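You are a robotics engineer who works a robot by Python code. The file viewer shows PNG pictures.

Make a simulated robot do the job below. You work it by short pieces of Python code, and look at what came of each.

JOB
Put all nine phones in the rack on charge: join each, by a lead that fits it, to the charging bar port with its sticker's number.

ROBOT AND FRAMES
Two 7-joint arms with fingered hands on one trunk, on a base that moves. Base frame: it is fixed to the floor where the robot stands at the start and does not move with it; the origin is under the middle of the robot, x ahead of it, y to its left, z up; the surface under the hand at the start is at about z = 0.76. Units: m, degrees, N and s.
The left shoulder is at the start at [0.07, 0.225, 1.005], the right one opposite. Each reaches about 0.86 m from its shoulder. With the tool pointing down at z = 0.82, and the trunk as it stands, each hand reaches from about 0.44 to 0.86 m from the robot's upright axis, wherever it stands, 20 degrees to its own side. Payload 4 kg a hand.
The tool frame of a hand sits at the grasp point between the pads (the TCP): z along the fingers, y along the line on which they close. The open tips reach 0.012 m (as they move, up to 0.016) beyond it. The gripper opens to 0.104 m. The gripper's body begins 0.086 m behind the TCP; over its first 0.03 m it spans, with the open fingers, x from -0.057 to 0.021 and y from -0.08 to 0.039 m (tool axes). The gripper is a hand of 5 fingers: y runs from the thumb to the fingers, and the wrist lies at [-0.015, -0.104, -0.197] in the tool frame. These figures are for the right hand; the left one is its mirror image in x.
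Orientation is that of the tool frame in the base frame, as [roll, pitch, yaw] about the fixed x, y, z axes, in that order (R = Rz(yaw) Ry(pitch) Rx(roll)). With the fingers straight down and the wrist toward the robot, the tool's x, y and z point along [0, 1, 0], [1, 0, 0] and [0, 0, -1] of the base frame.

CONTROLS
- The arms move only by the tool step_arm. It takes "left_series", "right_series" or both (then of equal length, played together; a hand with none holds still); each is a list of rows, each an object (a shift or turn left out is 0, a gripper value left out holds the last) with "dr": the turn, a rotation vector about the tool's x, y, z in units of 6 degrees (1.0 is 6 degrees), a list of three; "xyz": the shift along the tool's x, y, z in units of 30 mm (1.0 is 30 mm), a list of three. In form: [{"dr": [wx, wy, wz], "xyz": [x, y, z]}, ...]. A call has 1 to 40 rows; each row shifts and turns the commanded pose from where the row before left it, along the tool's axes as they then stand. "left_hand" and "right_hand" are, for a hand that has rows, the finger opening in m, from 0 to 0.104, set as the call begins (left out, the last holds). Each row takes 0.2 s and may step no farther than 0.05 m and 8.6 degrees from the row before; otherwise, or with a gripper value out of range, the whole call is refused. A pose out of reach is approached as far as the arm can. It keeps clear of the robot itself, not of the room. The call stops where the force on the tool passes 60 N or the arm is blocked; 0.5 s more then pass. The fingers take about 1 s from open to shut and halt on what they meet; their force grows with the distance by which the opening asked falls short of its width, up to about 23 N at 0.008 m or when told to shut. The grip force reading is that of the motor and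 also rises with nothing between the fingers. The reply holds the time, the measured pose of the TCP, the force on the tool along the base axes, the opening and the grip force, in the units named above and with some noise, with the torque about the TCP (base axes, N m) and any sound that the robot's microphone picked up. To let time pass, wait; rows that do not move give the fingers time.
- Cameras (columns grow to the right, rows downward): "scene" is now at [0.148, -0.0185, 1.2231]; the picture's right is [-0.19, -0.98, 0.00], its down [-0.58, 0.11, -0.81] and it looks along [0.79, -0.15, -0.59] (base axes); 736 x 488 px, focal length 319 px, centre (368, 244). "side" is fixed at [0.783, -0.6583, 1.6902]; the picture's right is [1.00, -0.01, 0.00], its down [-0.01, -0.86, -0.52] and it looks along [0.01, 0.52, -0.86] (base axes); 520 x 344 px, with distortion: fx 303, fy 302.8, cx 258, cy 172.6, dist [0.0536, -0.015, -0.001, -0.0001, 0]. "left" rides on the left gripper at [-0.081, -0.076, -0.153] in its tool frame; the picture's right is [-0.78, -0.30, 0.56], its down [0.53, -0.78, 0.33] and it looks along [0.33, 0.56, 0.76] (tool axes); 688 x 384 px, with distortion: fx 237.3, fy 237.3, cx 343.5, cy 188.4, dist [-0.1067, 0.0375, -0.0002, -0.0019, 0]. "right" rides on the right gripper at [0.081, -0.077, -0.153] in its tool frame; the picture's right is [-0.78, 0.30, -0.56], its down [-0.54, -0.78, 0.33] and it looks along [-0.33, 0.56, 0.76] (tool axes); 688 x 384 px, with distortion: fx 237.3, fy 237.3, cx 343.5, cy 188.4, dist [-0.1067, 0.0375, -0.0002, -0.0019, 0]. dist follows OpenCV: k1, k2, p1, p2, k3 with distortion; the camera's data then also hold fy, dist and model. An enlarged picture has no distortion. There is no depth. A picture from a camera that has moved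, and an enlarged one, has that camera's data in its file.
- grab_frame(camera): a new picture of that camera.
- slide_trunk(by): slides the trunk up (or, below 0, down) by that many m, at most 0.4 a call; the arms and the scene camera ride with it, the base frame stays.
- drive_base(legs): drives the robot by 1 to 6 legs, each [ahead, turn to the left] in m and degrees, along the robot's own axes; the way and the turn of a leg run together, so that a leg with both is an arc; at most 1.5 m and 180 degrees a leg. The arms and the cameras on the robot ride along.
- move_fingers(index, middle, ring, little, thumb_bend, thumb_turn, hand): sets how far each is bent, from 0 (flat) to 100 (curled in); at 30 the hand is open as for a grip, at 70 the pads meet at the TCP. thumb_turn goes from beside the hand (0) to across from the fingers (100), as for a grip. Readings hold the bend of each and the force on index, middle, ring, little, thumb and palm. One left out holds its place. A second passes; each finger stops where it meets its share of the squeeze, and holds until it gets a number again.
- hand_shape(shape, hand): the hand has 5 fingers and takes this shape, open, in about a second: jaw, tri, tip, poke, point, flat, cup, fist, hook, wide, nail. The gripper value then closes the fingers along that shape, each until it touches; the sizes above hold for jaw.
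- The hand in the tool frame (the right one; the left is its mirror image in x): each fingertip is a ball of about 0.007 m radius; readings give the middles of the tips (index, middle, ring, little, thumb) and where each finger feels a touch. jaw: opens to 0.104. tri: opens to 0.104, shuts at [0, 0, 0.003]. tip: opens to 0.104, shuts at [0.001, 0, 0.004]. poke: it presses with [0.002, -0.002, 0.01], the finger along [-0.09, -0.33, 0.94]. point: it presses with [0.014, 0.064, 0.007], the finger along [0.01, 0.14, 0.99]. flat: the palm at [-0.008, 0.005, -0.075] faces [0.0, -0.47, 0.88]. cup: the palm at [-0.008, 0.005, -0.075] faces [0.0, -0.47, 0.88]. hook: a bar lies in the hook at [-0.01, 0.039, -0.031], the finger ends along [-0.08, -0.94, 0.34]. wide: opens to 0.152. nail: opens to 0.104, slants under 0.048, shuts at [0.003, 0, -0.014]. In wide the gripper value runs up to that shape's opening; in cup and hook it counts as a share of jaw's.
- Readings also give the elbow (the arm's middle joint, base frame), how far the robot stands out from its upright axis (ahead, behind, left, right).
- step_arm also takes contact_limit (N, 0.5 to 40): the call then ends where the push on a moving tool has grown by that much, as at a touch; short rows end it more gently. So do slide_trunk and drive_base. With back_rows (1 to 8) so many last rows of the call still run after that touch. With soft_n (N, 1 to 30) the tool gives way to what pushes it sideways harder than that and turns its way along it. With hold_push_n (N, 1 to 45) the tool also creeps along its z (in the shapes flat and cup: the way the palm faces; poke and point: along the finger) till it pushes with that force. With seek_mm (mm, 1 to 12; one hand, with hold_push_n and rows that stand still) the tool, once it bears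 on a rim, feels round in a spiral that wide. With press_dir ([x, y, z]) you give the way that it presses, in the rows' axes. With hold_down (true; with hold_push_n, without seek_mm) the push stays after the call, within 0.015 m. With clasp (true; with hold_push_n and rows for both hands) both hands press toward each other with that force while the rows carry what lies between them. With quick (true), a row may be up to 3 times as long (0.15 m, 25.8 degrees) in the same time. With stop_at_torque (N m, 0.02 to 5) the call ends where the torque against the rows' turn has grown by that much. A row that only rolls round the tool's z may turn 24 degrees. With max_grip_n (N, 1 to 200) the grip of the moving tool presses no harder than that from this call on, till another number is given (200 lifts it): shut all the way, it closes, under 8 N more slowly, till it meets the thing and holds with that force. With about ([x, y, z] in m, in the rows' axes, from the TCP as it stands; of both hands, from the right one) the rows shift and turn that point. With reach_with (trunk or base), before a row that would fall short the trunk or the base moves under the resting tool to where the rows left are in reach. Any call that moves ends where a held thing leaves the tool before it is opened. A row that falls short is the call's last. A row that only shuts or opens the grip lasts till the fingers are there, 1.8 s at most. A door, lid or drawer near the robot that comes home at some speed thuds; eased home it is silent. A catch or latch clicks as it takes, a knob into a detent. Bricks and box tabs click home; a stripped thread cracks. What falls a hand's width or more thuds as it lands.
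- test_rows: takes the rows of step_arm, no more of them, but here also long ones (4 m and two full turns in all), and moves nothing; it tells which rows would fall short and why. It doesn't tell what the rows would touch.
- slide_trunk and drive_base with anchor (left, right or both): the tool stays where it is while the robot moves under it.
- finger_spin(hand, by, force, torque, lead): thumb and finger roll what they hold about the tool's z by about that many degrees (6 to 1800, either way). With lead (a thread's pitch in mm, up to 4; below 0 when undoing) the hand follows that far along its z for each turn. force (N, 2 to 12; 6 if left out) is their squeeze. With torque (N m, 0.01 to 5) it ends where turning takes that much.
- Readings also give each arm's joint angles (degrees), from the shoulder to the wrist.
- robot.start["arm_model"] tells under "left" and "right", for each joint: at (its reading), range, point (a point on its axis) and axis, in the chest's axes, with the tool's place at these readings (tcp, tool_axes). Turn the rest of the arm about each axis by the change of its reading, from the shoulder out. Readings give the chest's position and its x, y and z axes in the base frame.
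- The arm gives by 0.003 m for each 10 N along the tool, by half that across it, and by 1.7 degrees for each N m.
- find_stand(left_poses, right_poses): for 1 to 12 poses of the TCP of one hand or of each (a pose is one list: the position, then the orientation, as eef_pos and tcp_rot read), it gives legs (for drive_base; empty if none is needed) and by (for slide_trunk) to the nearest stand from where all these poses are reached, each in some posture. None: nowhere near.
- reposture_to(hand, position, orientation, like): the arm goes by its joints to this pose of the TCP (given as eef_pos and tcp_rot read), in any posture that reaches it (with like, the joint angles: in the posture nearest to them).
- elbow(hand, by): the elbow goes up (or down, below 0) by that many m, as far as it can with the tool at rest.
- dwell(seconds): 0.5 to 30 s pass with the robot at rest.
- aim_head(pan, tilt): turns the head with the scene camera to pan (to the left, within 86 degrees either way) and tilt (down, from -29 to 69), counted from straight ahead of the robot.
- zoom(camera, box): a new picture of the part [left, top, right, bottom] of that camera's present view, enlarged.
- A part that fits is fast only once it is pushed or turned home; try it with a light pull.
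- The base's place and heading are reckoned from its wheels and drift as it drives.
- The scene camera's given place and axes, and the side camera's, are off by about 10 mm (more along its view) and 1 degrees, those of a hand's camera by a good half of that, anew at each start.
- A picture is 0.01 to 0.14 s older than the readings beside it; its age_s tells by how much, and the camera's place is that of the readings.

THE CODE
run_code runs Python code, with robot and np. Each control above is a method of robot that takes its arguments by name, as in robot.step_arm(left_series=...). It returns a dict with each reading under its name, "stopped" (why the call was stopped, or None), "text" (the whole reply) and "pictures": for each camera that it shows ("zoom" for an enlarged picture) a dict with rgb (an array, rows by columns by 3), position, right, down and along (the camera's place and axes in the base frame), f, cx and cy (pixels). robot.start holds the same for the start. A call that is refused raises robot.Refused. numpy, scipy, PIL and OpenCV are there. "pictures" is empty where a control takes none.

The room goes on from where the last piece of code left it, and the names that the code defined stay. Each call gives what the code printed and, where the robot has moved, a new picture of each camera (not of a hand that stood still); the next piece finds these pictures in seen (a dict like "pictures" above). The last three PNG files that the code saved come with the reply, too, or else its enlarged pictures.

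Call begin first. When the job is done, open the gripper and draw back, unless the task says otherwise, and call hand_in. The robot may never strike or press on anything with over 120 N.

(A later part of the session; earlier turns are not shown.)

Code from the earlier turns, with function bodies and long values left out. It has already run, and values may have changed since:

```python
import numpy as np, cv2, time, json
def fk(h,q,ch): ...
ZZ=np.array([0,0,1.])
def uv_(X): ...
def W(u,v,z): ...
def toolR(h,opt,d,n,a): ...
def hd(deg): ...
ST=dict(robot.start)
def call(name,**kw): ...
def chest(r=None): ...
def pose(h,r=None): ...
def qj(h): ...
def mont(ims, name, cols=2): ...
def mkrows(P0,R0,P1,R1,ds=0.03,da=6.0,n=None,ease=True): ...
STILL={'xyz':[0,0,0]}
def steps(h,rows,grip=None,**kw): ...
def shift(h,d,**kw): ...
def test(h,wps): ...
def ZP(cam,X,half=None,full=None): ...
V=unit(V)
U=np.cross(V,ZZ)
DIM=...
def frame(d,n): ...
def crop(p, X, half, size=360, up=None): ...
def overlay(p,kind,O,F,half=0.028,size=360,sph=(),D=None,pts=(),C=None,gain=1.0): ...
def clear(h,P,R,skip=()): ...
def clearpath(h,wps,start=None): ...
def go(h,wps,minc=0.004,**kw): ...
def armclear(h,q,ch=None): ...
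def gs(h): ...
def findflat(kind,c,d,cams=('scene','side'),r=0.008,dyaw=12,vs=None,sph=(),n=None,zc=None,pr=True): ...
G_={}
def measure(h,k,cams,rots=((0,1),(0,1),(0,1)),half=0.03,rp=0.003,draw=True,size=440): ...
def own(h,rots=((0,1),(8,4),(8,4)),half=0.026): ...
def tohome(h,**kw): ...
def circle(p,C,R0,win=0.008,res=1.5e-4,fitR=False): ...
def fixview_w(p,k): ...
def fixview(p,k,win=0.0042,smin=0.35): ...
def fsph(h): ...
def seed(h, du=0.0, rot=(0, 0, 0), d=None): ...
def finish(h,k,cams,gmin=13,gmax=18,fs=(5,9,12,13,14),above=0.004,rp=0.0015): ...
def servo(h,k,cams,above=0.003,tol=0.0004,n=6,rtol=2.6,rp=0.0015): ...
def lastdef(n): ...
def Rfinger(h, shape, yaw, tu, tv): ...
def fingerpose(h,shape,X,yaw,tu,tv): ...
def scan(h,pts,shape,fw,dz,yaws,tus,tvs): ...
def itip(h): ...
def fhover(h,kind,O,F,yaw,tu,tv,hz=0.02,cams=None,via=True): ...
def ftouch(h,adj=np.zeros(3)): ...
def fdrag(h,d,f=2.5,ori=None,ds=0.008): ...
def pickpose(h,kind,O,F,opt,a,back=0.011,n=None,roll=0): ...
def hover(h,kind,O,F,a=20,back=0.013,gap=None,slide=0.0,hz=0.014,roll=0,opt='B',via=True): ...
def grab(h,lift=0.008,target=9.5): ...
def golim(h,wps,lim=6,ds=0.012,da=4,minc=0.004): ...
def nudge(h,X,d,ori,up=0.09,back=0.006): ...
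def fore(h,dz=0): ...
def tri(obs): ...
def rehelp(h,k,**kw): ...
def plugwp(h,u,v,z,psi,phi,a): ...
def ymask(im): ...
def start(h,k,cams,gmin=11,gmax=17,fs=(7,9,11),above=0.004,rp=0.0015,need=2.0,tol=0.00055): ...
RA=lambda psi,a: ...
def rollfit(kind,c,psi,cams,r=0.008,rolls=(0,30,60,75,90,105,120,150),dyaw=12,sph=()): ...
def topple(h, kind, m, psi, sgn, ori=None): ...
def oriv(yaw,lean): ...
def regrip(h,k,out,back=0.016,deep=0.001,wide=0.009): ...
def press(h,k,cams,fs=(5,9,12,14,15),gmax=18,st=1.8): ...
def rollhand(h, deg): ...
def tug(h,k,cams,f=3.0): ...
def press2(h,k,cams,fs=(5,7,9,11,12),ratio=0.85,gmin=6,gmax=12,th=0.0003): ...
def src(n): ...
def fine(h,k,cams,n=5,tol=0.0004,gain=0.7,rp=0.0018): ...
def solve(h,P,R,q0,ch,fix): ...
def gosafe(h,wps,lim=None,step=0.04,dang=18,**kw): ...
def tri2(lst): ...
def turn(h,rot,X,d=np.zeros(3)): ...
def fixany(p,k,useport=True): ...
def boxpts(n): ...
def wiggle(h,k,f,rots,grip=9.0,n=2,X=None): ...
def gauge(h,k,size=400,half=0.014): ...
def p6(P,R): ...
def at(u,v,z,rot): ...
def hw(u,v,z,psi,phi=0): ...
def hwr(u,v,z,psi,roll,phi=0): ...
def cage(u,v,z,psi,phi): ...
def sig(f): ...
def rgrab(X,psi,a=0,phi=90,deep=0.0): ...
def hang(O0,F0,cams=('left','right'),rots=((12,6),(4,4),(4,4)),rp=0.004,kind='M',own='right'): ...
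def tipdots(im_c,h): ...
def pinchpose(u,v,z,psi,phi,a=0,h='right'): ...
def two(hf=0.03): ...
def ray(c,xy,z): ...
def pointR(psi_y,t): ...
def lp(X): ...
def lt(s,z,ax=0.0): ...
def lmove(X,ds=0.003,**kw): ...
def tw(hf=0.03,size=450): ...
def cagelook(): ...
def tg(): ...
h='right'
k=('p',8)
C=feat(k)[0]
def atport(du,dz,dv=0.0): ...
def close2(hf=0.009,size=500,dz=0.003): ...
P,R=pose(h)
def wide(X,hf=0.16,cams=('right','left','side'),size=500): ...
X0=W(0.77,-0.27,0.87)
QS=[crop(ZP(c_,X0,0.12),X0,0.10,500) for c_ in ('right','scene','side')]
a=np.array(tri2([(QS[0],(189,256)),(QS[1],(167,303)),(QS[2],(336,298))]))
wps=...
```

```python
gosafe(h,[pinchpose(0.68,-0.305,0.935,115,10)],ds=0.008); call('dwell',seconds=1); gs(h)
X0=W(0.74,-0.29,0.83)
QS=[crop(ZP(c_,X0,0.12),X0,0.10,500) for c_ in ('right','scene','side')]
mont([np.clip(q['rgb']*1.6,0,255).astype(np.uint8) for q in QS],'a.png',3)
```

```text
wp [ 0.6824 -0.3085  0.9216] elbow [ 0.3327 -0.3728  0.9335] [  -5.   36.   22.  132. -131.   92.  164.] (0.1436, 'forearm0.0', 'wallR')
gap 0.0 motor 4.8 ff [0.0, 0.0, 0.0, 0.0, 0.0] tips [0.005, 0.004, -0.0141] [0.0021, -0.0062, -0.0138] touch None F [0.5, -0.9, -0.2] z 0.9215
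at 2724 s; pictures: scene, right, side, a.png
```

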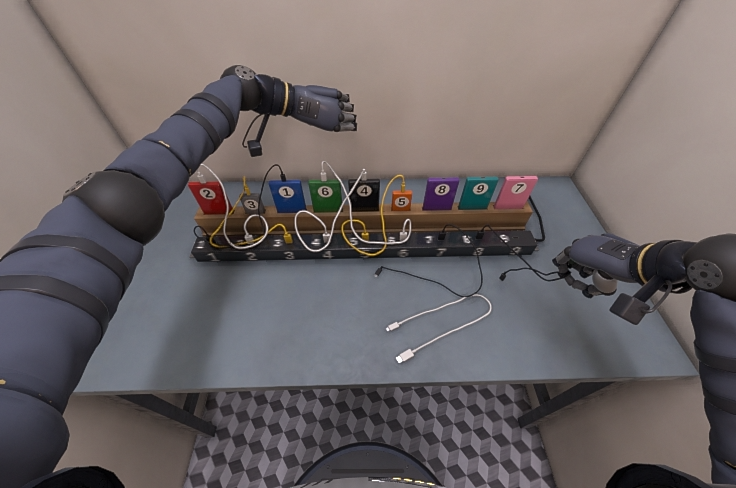

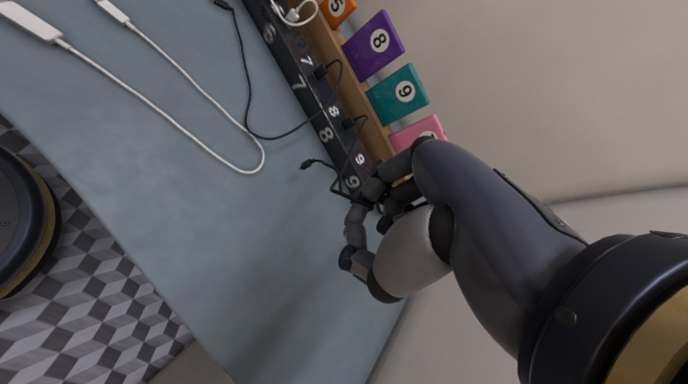

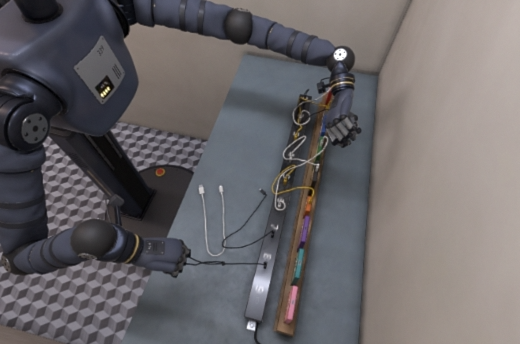

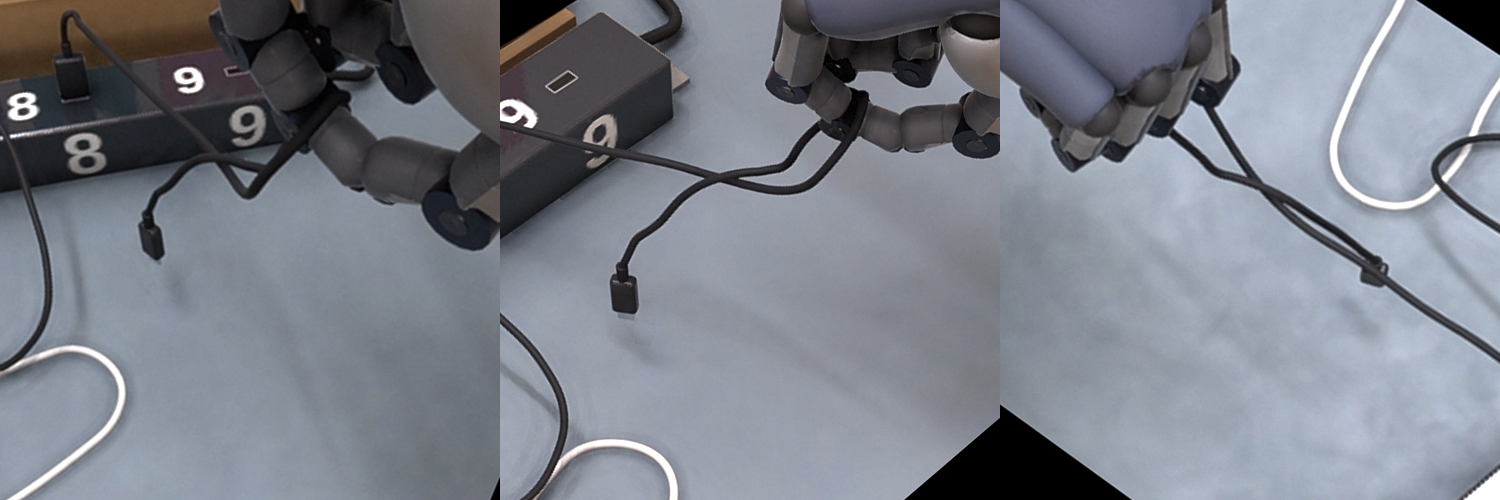

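```python
gosafe(h,[pinchpose(0.72,-0.35,0.87,115,10),pinchpose(0.765,-0.40,0.80,115,10)],ds=0.008); call('dwell',seconds=1); gs(h)
X0=W(0.78,-0.32,0.78)
QS=[crop(ZP(c_,X0,0.12),X0,0.10,500) for c_ in ('right','scene','side')]
mont([np.clip(q['rgb']*1.6,0,255).astype(np.uint8) for q in QS],'a.png',3)
```

```text
wp [ 0.7229 -0.3552  0.8573] elbow [ 0.339  -0.3648  0.9233] [  -5.   35.   20.  116. -133.   80.  152.] (0.1218, 'pip_i', 'table')
wp [ 0.7665 -0.4038  0.7874] elbow [ 0.3678 -0.3602  0.924 ] [   2.   34.   15.   95. -132.   69.  140.] (0.0515, 'pip_i', 'table')
gap 0.0 motor 4.5 ff [0.1, 0.0, 0.0, 0.0, 0.0] tips [0.005, 0.004, -0.0141] [0.0021, -0.0062, -0.0138] touch None F [0.5, -0.2, 0.1] z 0.7878
at 2737 s; pictures: scene, right, side, a.png
```

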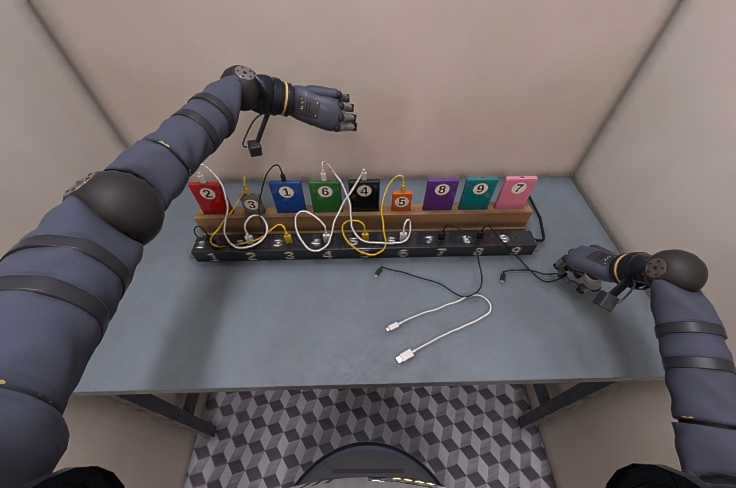

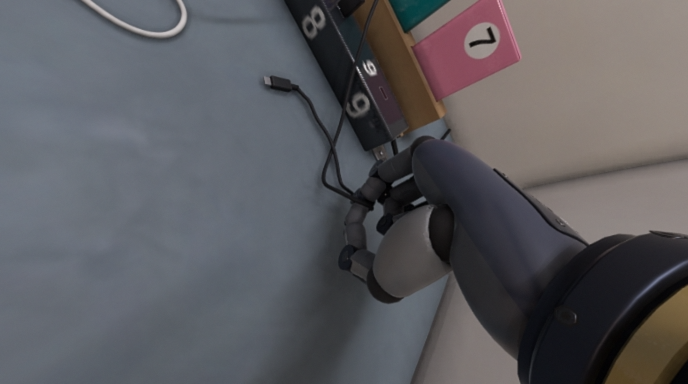

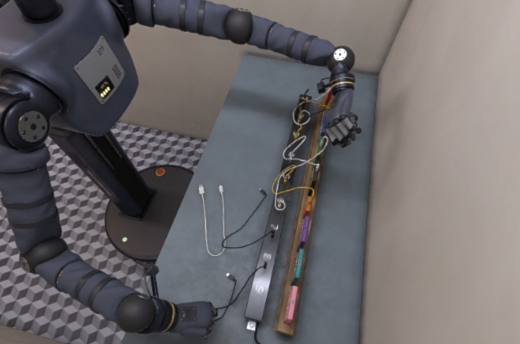

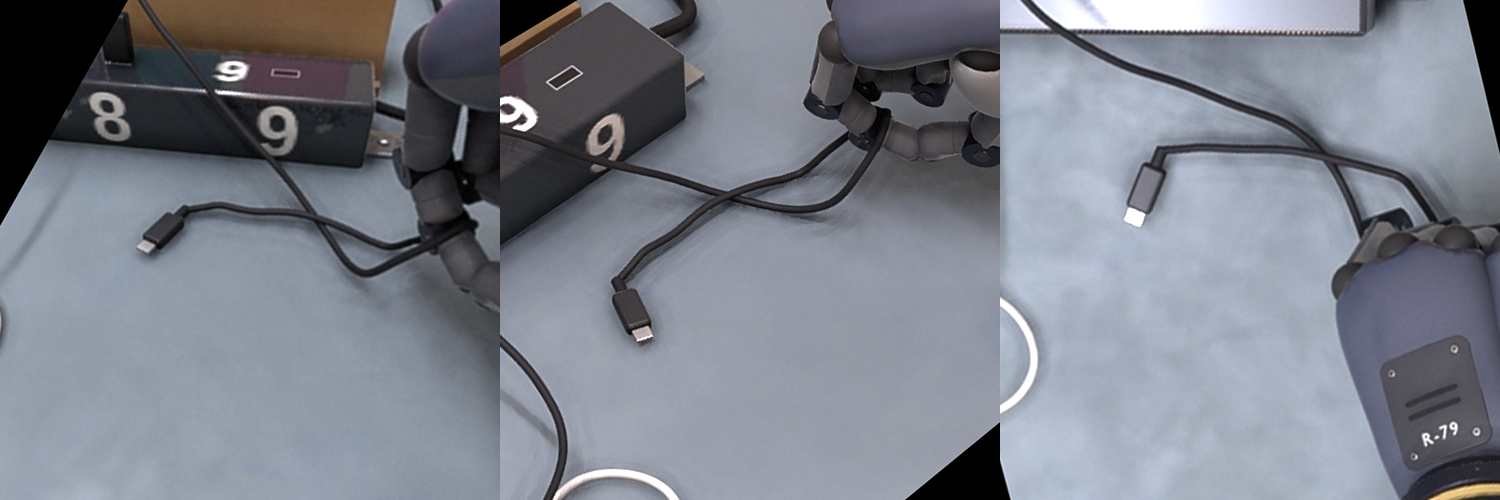

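```python
shift(h,ZZ*0.008); steps(h,[STILL]*6,grip=0.075)
ims=wide(W(0.78,-0.35,0.79),0.1,('scene',),500)
P,R=pose(h); r=steps(h,mkrows(P,R,P+ZZ*0.03+U*0.01,R,0.005),contact_limit=2.5)
ims+=wide(W(0.78,-0.35,0.79),0.1,('scene','right'),500)
mont(ims,'a.png',3)
```

```text
at 2744 s; pictures: scene, right, side, a.png
```

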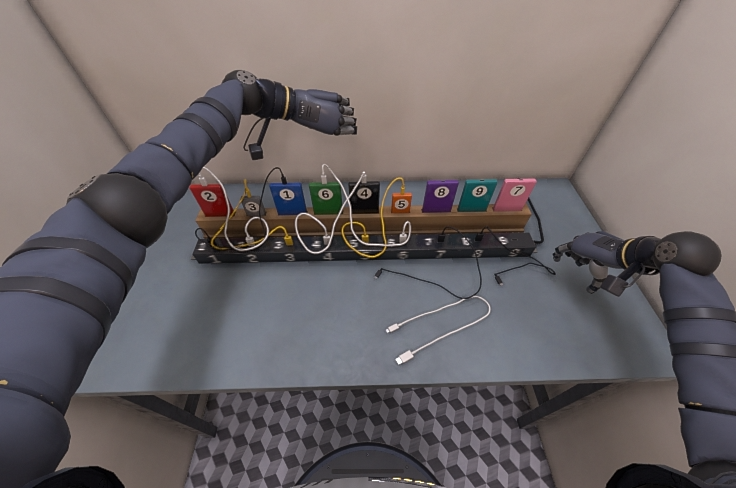

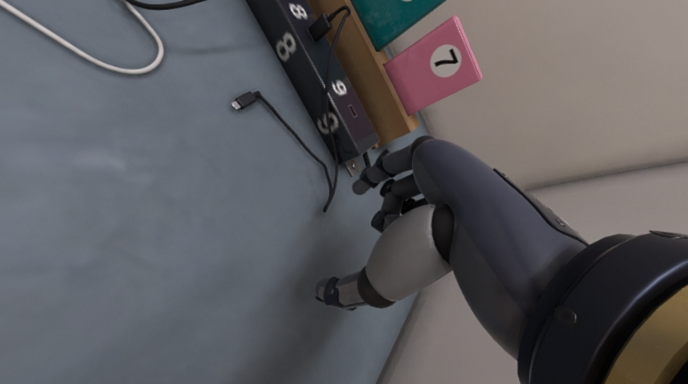

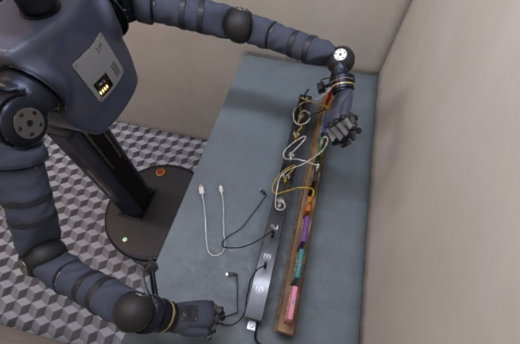

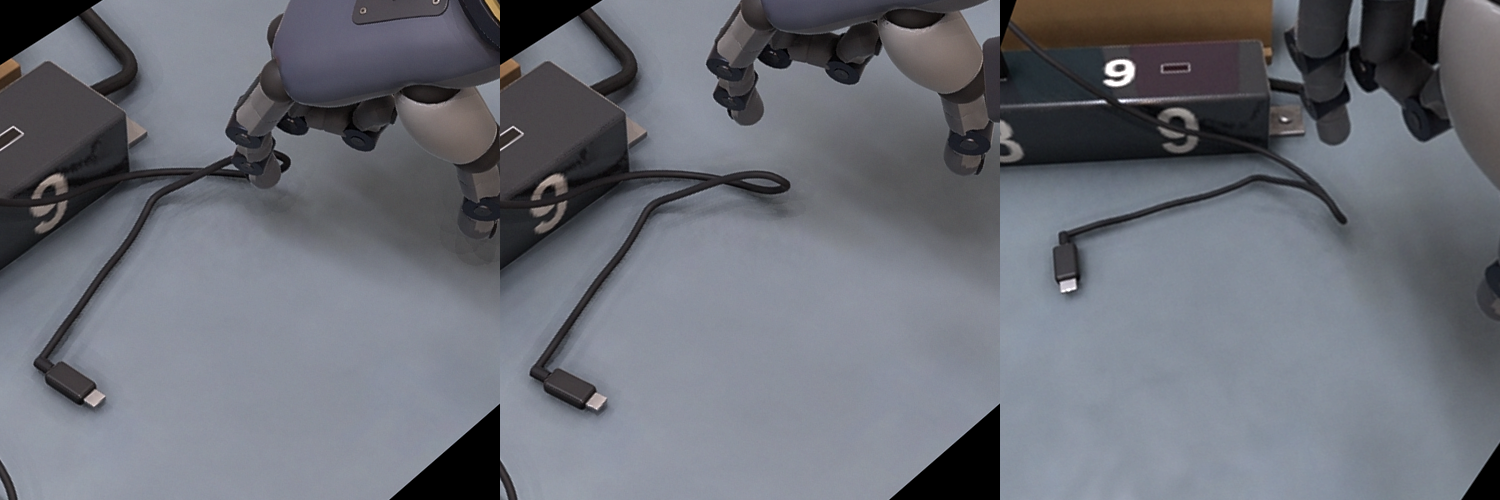

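```python
steps(h,[STILL]*5,grip=0.02)
gosafe(h,[pinchpose(0.76,-0.36,0.90,115,10),pinchpose(0.72,-0.24,0.99,125,20)])
q0=np.array(qj(h)); print(q0)
q1=q0.copy(); q1[4]+=180; q1[5]*=-1; q1[6]-=180
for t in np.linspace(0,1,9): print(round(t,2),armclear(h,q0+(q1-q0)*t))
```

```text
wp [ 0.7633 -0.3644  0.886 ] elbow [ 0.384  -0.3738  0.9424] [   5.   36.   15.  110. -133.   82.  153.] (0.1288, 'pip_m', 'bar')
wp [ 0.721  -0.2462  0.9771] elbow [ 0.4164 -0.3695  0.9463] [  12.   36.    4.  136. -138.   98.  165.] (0.1457, 'forearm0.0', 'wallR')
[  12.3   36.5    3.7  135.5 -138.5   98.3  164.9]
0.0 ((0.1457, 'forearm0.0', 'wallR'), array([ 0.7218, -0.2463,  0.9766]))
0.12 ((0.1457, 'forearm0.0', 'wallR'), array([ 0.7456, -0.1466,  1.0368]))
0.25 ((0.1457, 'forearm0.0', 'wallR'), array([ 0.7394, -0.0855,  1.139 ]))
0.38 ((0.1457, 'forearm0.0', 'wallR'), array([ 0.734, -0.097,  1.246]))
0.5 ((0.1457, 'forearm0.0', 'wallR'), array([ 0.7561, -0.1679,  1.3038]))
0.62 ((0.1457, 'forearm0.0', 'wallR'), array([ 0.8001, -0.2468,  1.2784]))
0.75 ((0.1457, 'forearm0.0', 'wallR'), array([ 0.8287, -0.285 ,  1.1815]))
0.88 ((0.1457, 'forearm0.0', 'wallR'), array([ 0.8041, -0.274 ,  1.0632]))
1.0 ((0.1457, 'forearm0.0', 'wallR'), array([ 0.7218, -0.2463,  0.9765]))
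at 2752 s; pictures: scene, right, side
```

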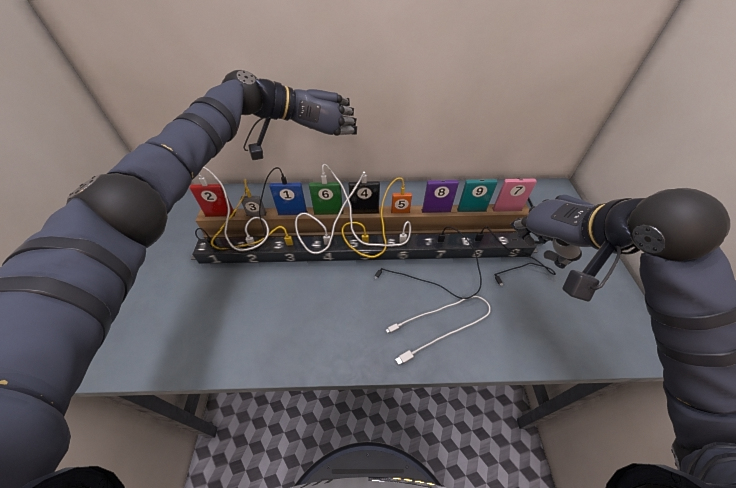

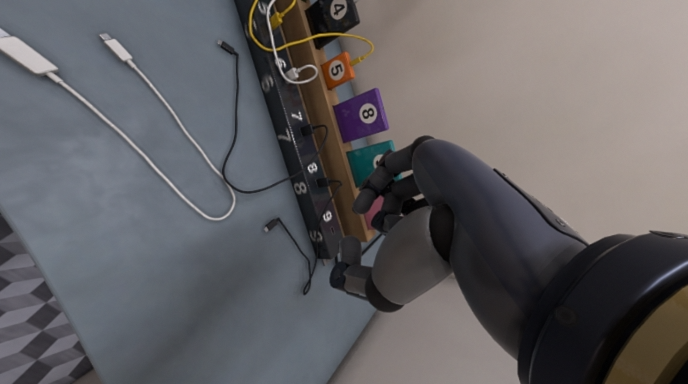

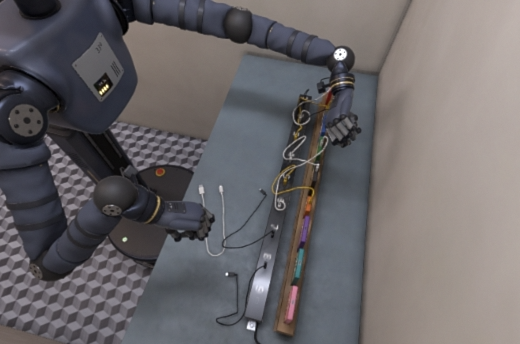

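```python
qa=np.array([15,36,0,112,-138,12,165.]); qb=np.array([15,36,0,112,42,-12,-15.])
Pa,Ra,_,_=fk(h,qa,chest()); print(uv_(Pa),armclear(h,qa),test(h,[(Pa,Ra)])[:100],clearpath(h,[(Pa,Ra)]))
for t in np.linspace(0,1,5): print(armclear(h,qa+(qb-qa)*t))
gosafe(h,[(Pa,Ra)])
q0=qj(h); q1=q0.copy(); q1[4]+=180; q1[5]*=-1; q1[6]-=180; print(np.round(q0),np.round(q1))
for t in np.linspace(0,1,5): print(armclear(h,q0+(q1-q0)*t))
```

```text
[ 0.9063 -0.256   1.1416] ((0.1489, 'forearm0.0', 'wallR'), array([ 0.9063, -0.256 ,  1.1416])) every row is in reach
right fingertips at the last pose, as now bent (base frame): [[0.812, -0.46, 1 (0.2224, 'wrist', 'wallR')
((0.1489, 'forearm0.0', 'wallR'), array([ 0.9063, -0.256 ,  1.1416]))
((0.1489, 'forearm0.0', 'wallR'), array([ 0.8942, -0.2423,  1.1703]))
((0.1489, 'forearm0.0', 'wallR'), array([ 0.8934, -0.2591,  1.1863]))
((0.1489, 'forearm0.0', 'wallR'), array([ 0.9028, -0.2735,  1.1707]))
((0.1489, 'forearm0.0', 'wallR'), array([ 0.9063, -0.2559,  1.1415]))
wp [ 0.9046 -0.255   1.1409] elbow [ 0.4532 -0.2892  0.9097] [  17.   19.   12.  112. -117.   27.  131.] (0.1381, 'forearm0.0', 'table')
[  17.   19.   12.  112. -117.   27.  131.] [ 17.  19.  12. 112.  63. -27. -49.]
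((0.1381, 'forearm0.0', 'table'), array([ 0.9056, -0.2558,  1.1428]))
((0.1381, 'forearm0.0', 'table'), array([ 0.8816, -0.2693,  1.2151]))
((0.1381, 'forearm0.0', 'table'), array([ 0.883 , -0.3213,  1.222 ]))
((0.1381, 'forearm0.0', 'table'), array([ 0.9056, -0.3244,  1.1741]))
((0.1381, 'forearm0.0', 'table'), array([ 0.9056, -0.2557,  1.1428]))
at 2758 s; pictures: scene, right, side
```

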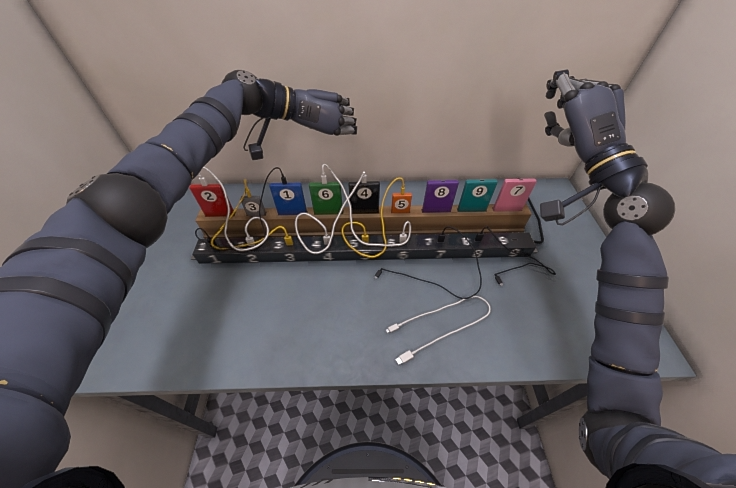

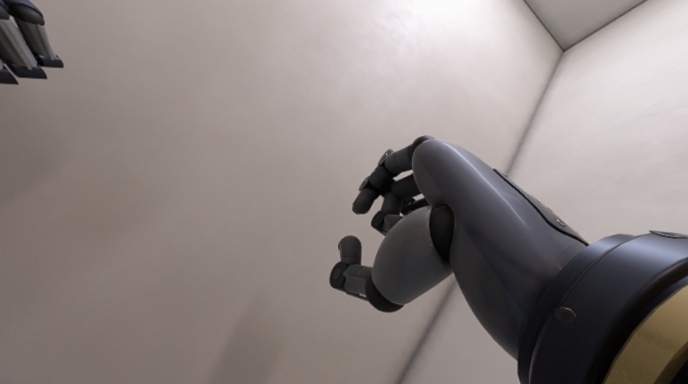

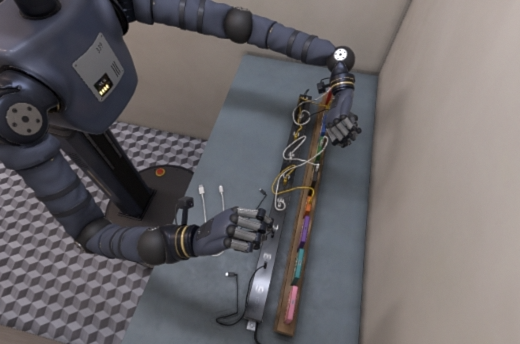

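```python
r=call('reposture_to',hand=h,position=list(ST['right_eef_pos']),orientation=list(ST['right_tcp_rot']),like=[float(x) for x in q1]); print(r['stopped'],np.round(qj(h)))
gosafe(h,[pinchpose(0.80,-0.25,1.02,130,40),pinchpose(0.79,-0.255,0.88,170,10)])
Om,Fm,vs=findflat('M',W(0.805,-0.265,0.7625),hd(198),cams=['right'],r=0.016,dyaw=16,sph=fsph(h))
for a_ in (0,-10):
    P,R=pickpose(h,'M',Om,Fm,'B',a_,0.012); print(a_,clear(h,P,R),test(h,[(P+ZZ*0.03,R),(P,R)])[:120])
mont([overlay(vs[0],'M',Om,Fm,0.03,450,gain=1.5)]+wide(W(0.82,-0.3,0.77),0.1,('right',),450),'a.png',2)
```

```text
None [ 16.  21.  11. 112.  63. -25. -47.]
wp [ 0.8067 -0.2585  1.0109] elbow [ 0.4629 -0.3617  0.9582] [ 23.  35.  -7. 128.  26. -90. -29.] (0.1542, 'forearm0.0', 'wallR')
wp [ 0.7939 -0.2567  0.8649] elbow [ 0.4654 -0.3737  0.9669] [ 23.  38.  -7.  92.  73. -90. -71.] (0.1058, 'pip_m', 'bar')
M score 0.53 mid [ 0.7988 -0.2666  0.7625] hd -168.1 [(151, 0.9)]
0 (0.011, 'pip_l', 'bar') every row is in reach
right fingertips at the last pose, as now bent (base frame): [[0.712, -0.436, 0.768], [0.723, -0.4
-10 (0.0164, 'pip_i', 'table') every row is in reach
right fingertips at the last pose, as now bent (base frame): [[0.712, -0.436, 0.768], [0.718, -0.4
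at 2773 s; pictures: scene, right, side, a.png
```

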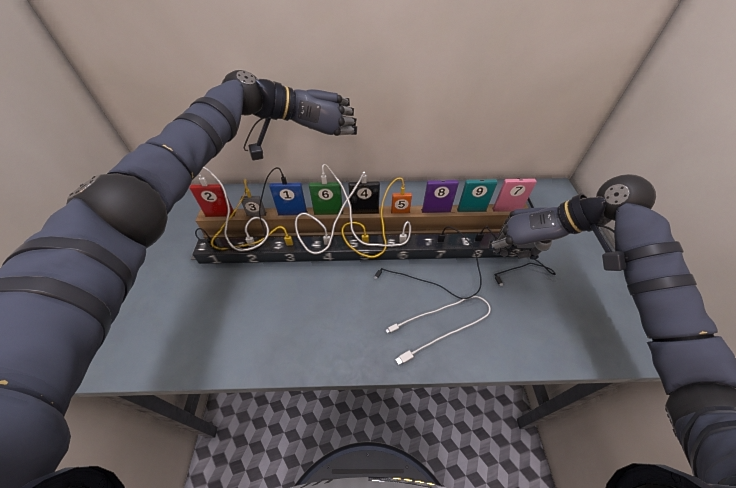

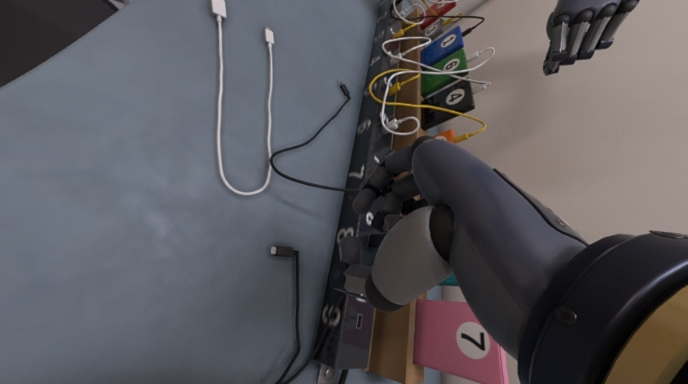

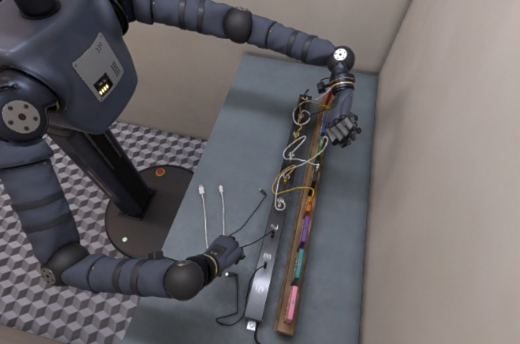

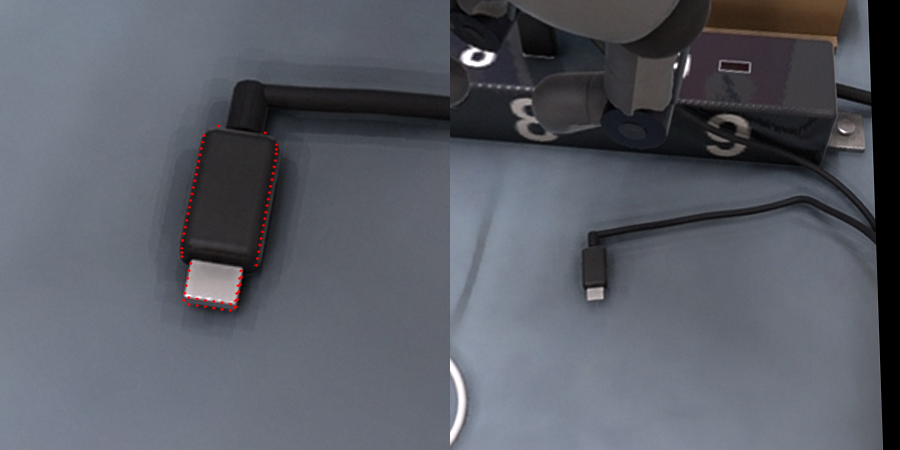

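```python
ims=hover(h,'M',Om,Fm,a=0,back=0.012,gap=0.018,via=False)
ims+=grab(h,target=4.5)
mont(ims,'a.png',3)
```

```text
M score 0.46 mid [ 0.7996 -0.2669  0.7625] hd -168.6 [(138, 0.91)]
touch True tip z [0.7667 0.7681] [1.6, 0.0, 0.0, 0.0, 0.1, 0.0] F [-0.1, 0.3, 1.5]
gap 0.0079 motor 5.0 ff [6.6, 0.1, 0.0, 0.0, 3.9] tips [0.0037, 0.0095, -0.0137] [0.0036, -0.0128, -0.016] touch ([0.0032, 0.008, -0.0106], [0.0029, -0.0074, -0.0124]) F [-0.4, -0.9, 2.6] z 0.7527
gap 0.0076 motor 5.0 ff [3.1, 0.1, 0.0, 0.0, 3.2] tips [0.0037, 0.0095, -0.0137] [0.0036, -0.0128, -0.016] touch ([0.0027, 0.0047, -0.0123], [0.0029, -0.0068, -0.0133]) F [0.2, -0.2, 0.9] z 0.7591
max_grip 5 gap 0.0076 motor 5.0 ff [3.1, 0.1, 0.0, 0.0, 3.2] tips [0.0037, 0.0095, -0.0137] [0.0036, -0.0128, -0.016] touch ([0.0027, 0.0047, -0.0123], [0.0029, -0.0068, -0.0133]) F [0.2, -0.2, 0.9] z 0.7591
own [(108, 0.94)] pinch [-12.6  -1.    4.7] tilt a -0.5 skew 1.3 roll 2.4
at 2782 s; pictures: scene, right, side, a.png
```

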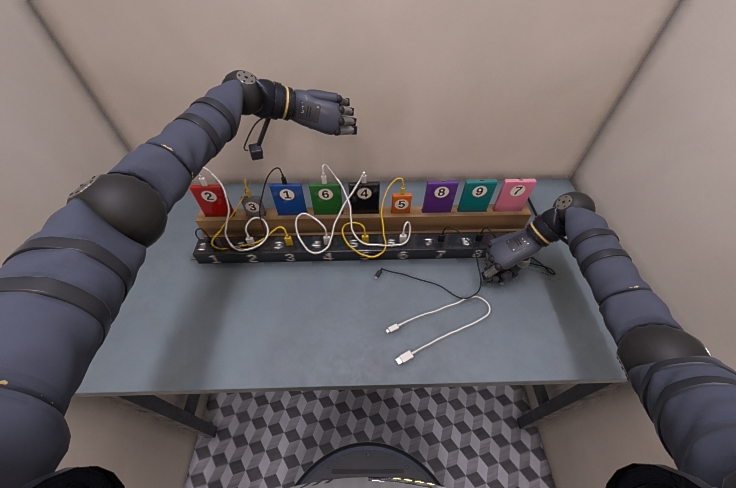

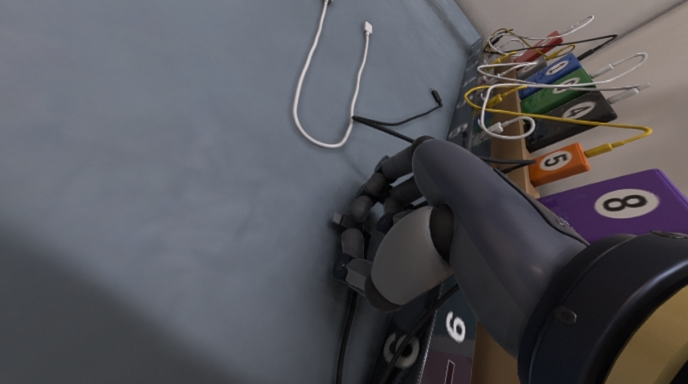

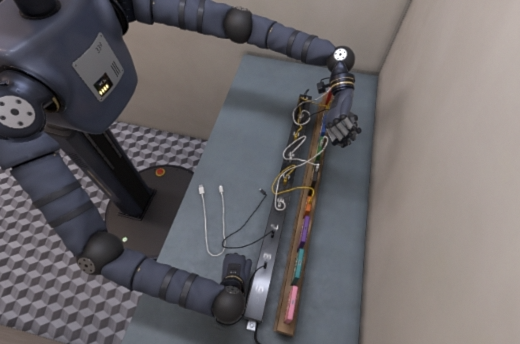

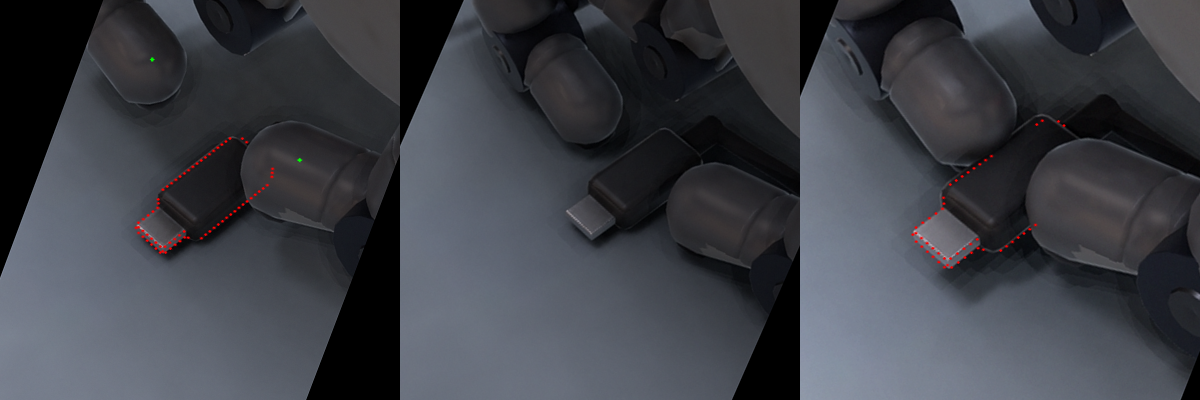

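```python
g=G_[h]
steps(h,[STILL]*3,grip=0.0,max_grip_n=6); gs(h)
gosafe(h,[pinchpose(0.79,-0.27,0.84,190,15),pinchpose(0.79,-0.265,0.885,185,55)],ds=0.012); gs(h)
ims=own(h,rots=((0,1),(16,4),(8,4)))
gosafe(h,[pinchpose(0.81,-0.24,0.93,180,88)],ds=0.012); gs(h)
ims+=own(h,rots=((0,1),(16,4),(8,4)))
mont(ims+wide(W(0.83,-0.28,0.87),0.12,('scene','side'),400),'a.png',4)
```

```text
gap 0.0065 motor 5.7 ff [4.6, 0.1, 0.0, 0.0, 4.6] tips [0.0042, 0.0089, -0.0142] [0.0025, -0.0132, -0.0146] touch ([0.0027, 0.0044, -0.0101], [0.0022, -0.0075, -0.0121]) F [0.4, 0.6, -0.5] z 0.7591
wp [ 0.7977 -0.2687  0.8251] elbow [ 0.4735 -0.3754  0.9719] [ 26.  38. -11.  81.  78. -92. -98.] (0.0803, 'pip_r', 'bar')
wp [ 0.8036 -0.2647  0.878 ] elbow [ 0.3557 -0.3566  0.9279] [  -1.   34.   11.  104.   83.  -65. -121.] (0.1175, 'cam', 'table')
gap 0.0065 motor 6.3 ff [4.4, 0.0, 0.0, 0.0, 4.4] tips [0.0042, 0.0089, -0.0142] [0.0025, -0.0132, -0.0146] touch ([0.0018, 0.0038, -0.0092], [0.0022, -0.0069, -0.0123]) F [0.4, -0.6, -0.6] z 0.878
own [(105, 0.9)] pinch [-12.5  -2.    4.1] tilt a 9.4 skew 2.2 roll 0.2
wp [ 0.8252 -0.242   0.9305] elbow [ 0.3301 -0.276   0.8888] [  -6.   17.   17.  107.   93.  -51. -157.] (0.0695, 'cam', 'table')
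gap 0.0064 motor 6.1 ff [4.3, 0.1, 0.0, 0.0, 4.5] tips [0.0042, 0.0089, -0.0142] [0.0025, -0.0132, -0.0146] touch ([0.0019, 0.0038, -0.0103], [0.0017, -0.0068, -0.0123]) F [0.1, 0.3, 0.5] z 0.9305
own [(109, 0.81)] pinch [-12.1  -1.9   3.4] tilt a 5.6 skew 0.0 roll 1.6
at 2792 s; pictures: scene, right, side, a.png
```

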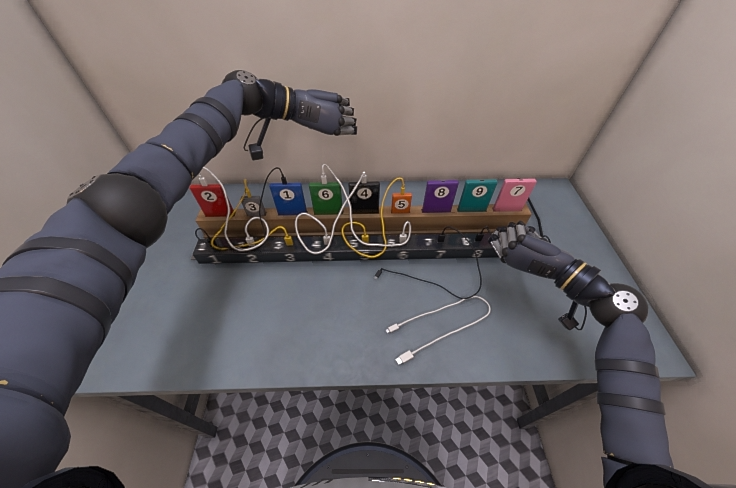

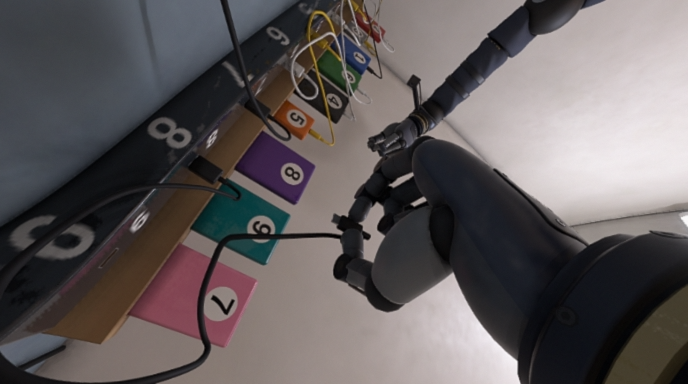

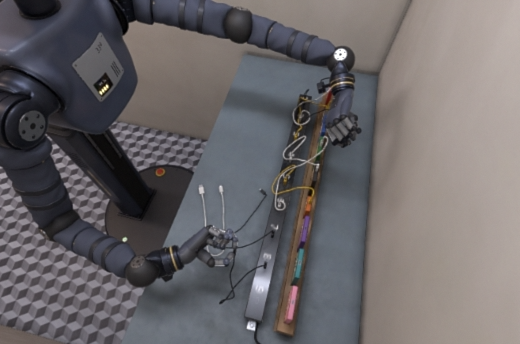

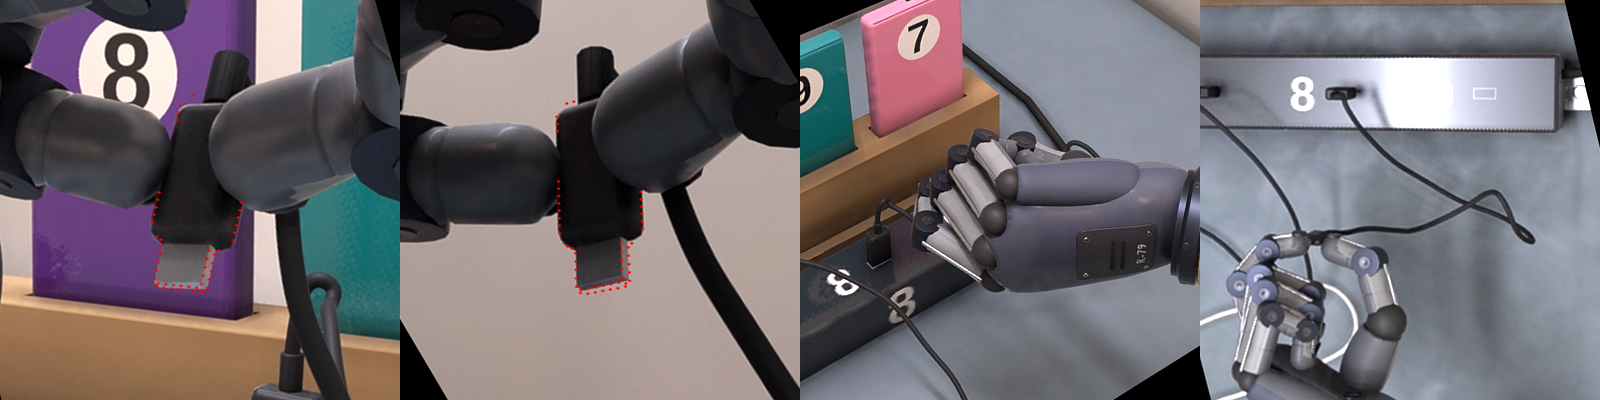

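```python
def atport(du,dz,dv=0.0,a=3):
    Fn=frame(-ZZ,-U); R=toolR(h,'B',-ZZ,-U,a); return C+U*du+V*dv+ZZ*(dz+DIM[g['kind']]['ls'])-R@g['Ot'],R
gosafe(h,[atport(-0.10,0.03,-0.04),atport(-0.035,0.025,-0.01)],ds=0.012); gs(h)
mont(wide(C+W(-0.03,-0.04,0),0.09,('right','left','side'),500),'a.png',3)
```

```text
wp [ 0.886  -0.1718  0.9656] elbow [ 0.3963 -0.2564  0.8859] [   6.   15.    6.  106.   78.  -46. -143.] (0.1048, 'cam', 'table')
wp [ 0.9512 -0.1445  0.9616] elbow [ 0.4578 -0.2511  0.9005] [  17.   13.   -1.   93.   76.  -42. -144.] (0.057, 'pip_i', 'ph8')
gap 0.0064 motor 6.2 ff [4.5, 0.1, 0.0, 0.1, 4.6] tips [0.0042, 0.0089, -0.0142] [0.0025, -0.0132, -0.0146] touch ([0.0022, 0.0046, -0.01], [0.0018, -0.007, -0.0121]) F [1.1, -0.1, -0.3] z 0.9616
at 2798 s; pictures: scene, right, side, a.png
```

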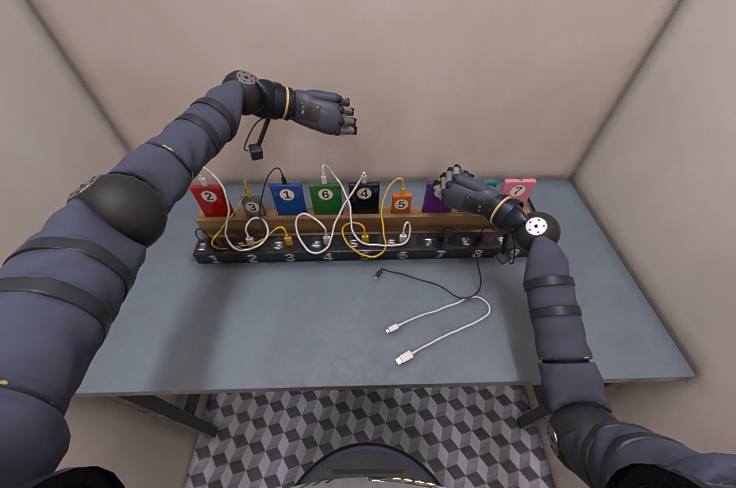

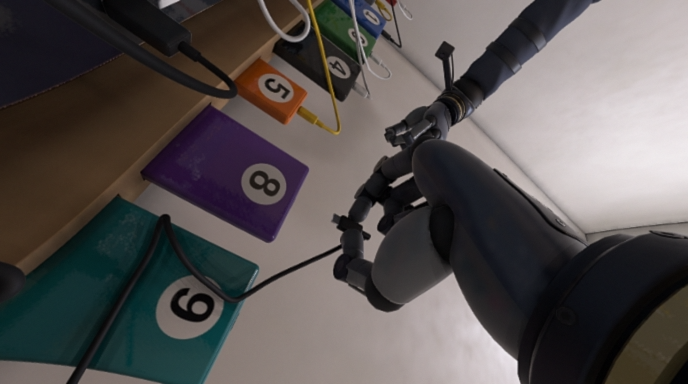

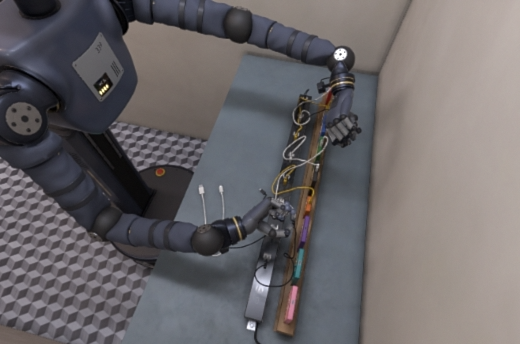

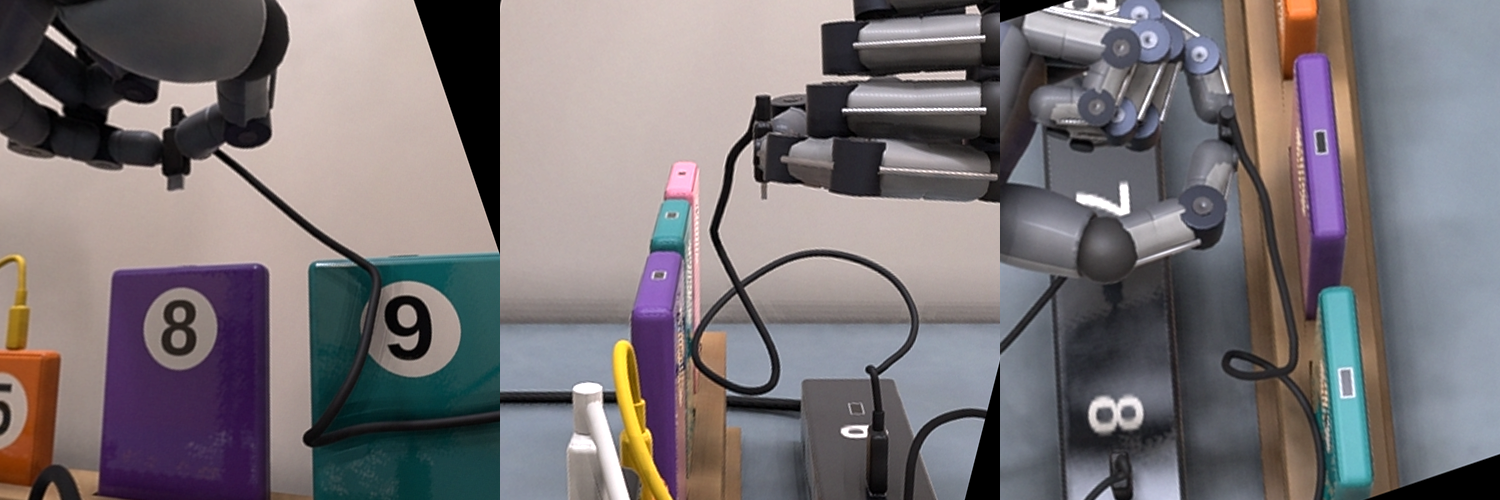

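```python
golim(h,[atport(-0.012,0.02,0),atport(0,0.011,0)],lim=4,ds=0.005); gs(h); print(np.round(qj(h)))
e,w=measure(h,k,['right','left'],rots=((8,4),(8,4),(8,4)),rp=0.004)
mont(g['ims']+wide(C+W(-0.01,-0.03,0),0.07,('right','left'),400),'a.png',2)
```

```text
armclear ((0.0221, 'pip_i', 'ph8'), array([ 0.9875, -0.1339,  0.9477])) elbow [ 0.4849 -0.248   0.9139]
gap 0.0064 motor 6.0 ff [4.6, 0.1, 0.1, 0.1, 4.5] tips [0.0042, 0.0089, -0.0142] [0.0025, -0.0132, -0.0146] touch ([0.0017, 0.0033, -0.0097], [0.0017, -0.0073, -0.0127]) F [-0.2, 0.1, 0.8] z 0.9468
[  23.   14.   -6.   83.   80.  -38. -150.]
tip-port mm [0.24 0.26 9.64] rot uvz [-3.6  4.7 -1. ] [(102, 0.95), (92, 0.49)] [('stk', 1.0, [-0.1, 0.3, -0.8]), (0.66, [0.1, 0.4, -1.5])] S [[0.0, 0.0], [0.0, -0.0]] pinch [-11.9  -0.9   6.4]
at 2801 s; pictures: scene, right, side, a.png
```

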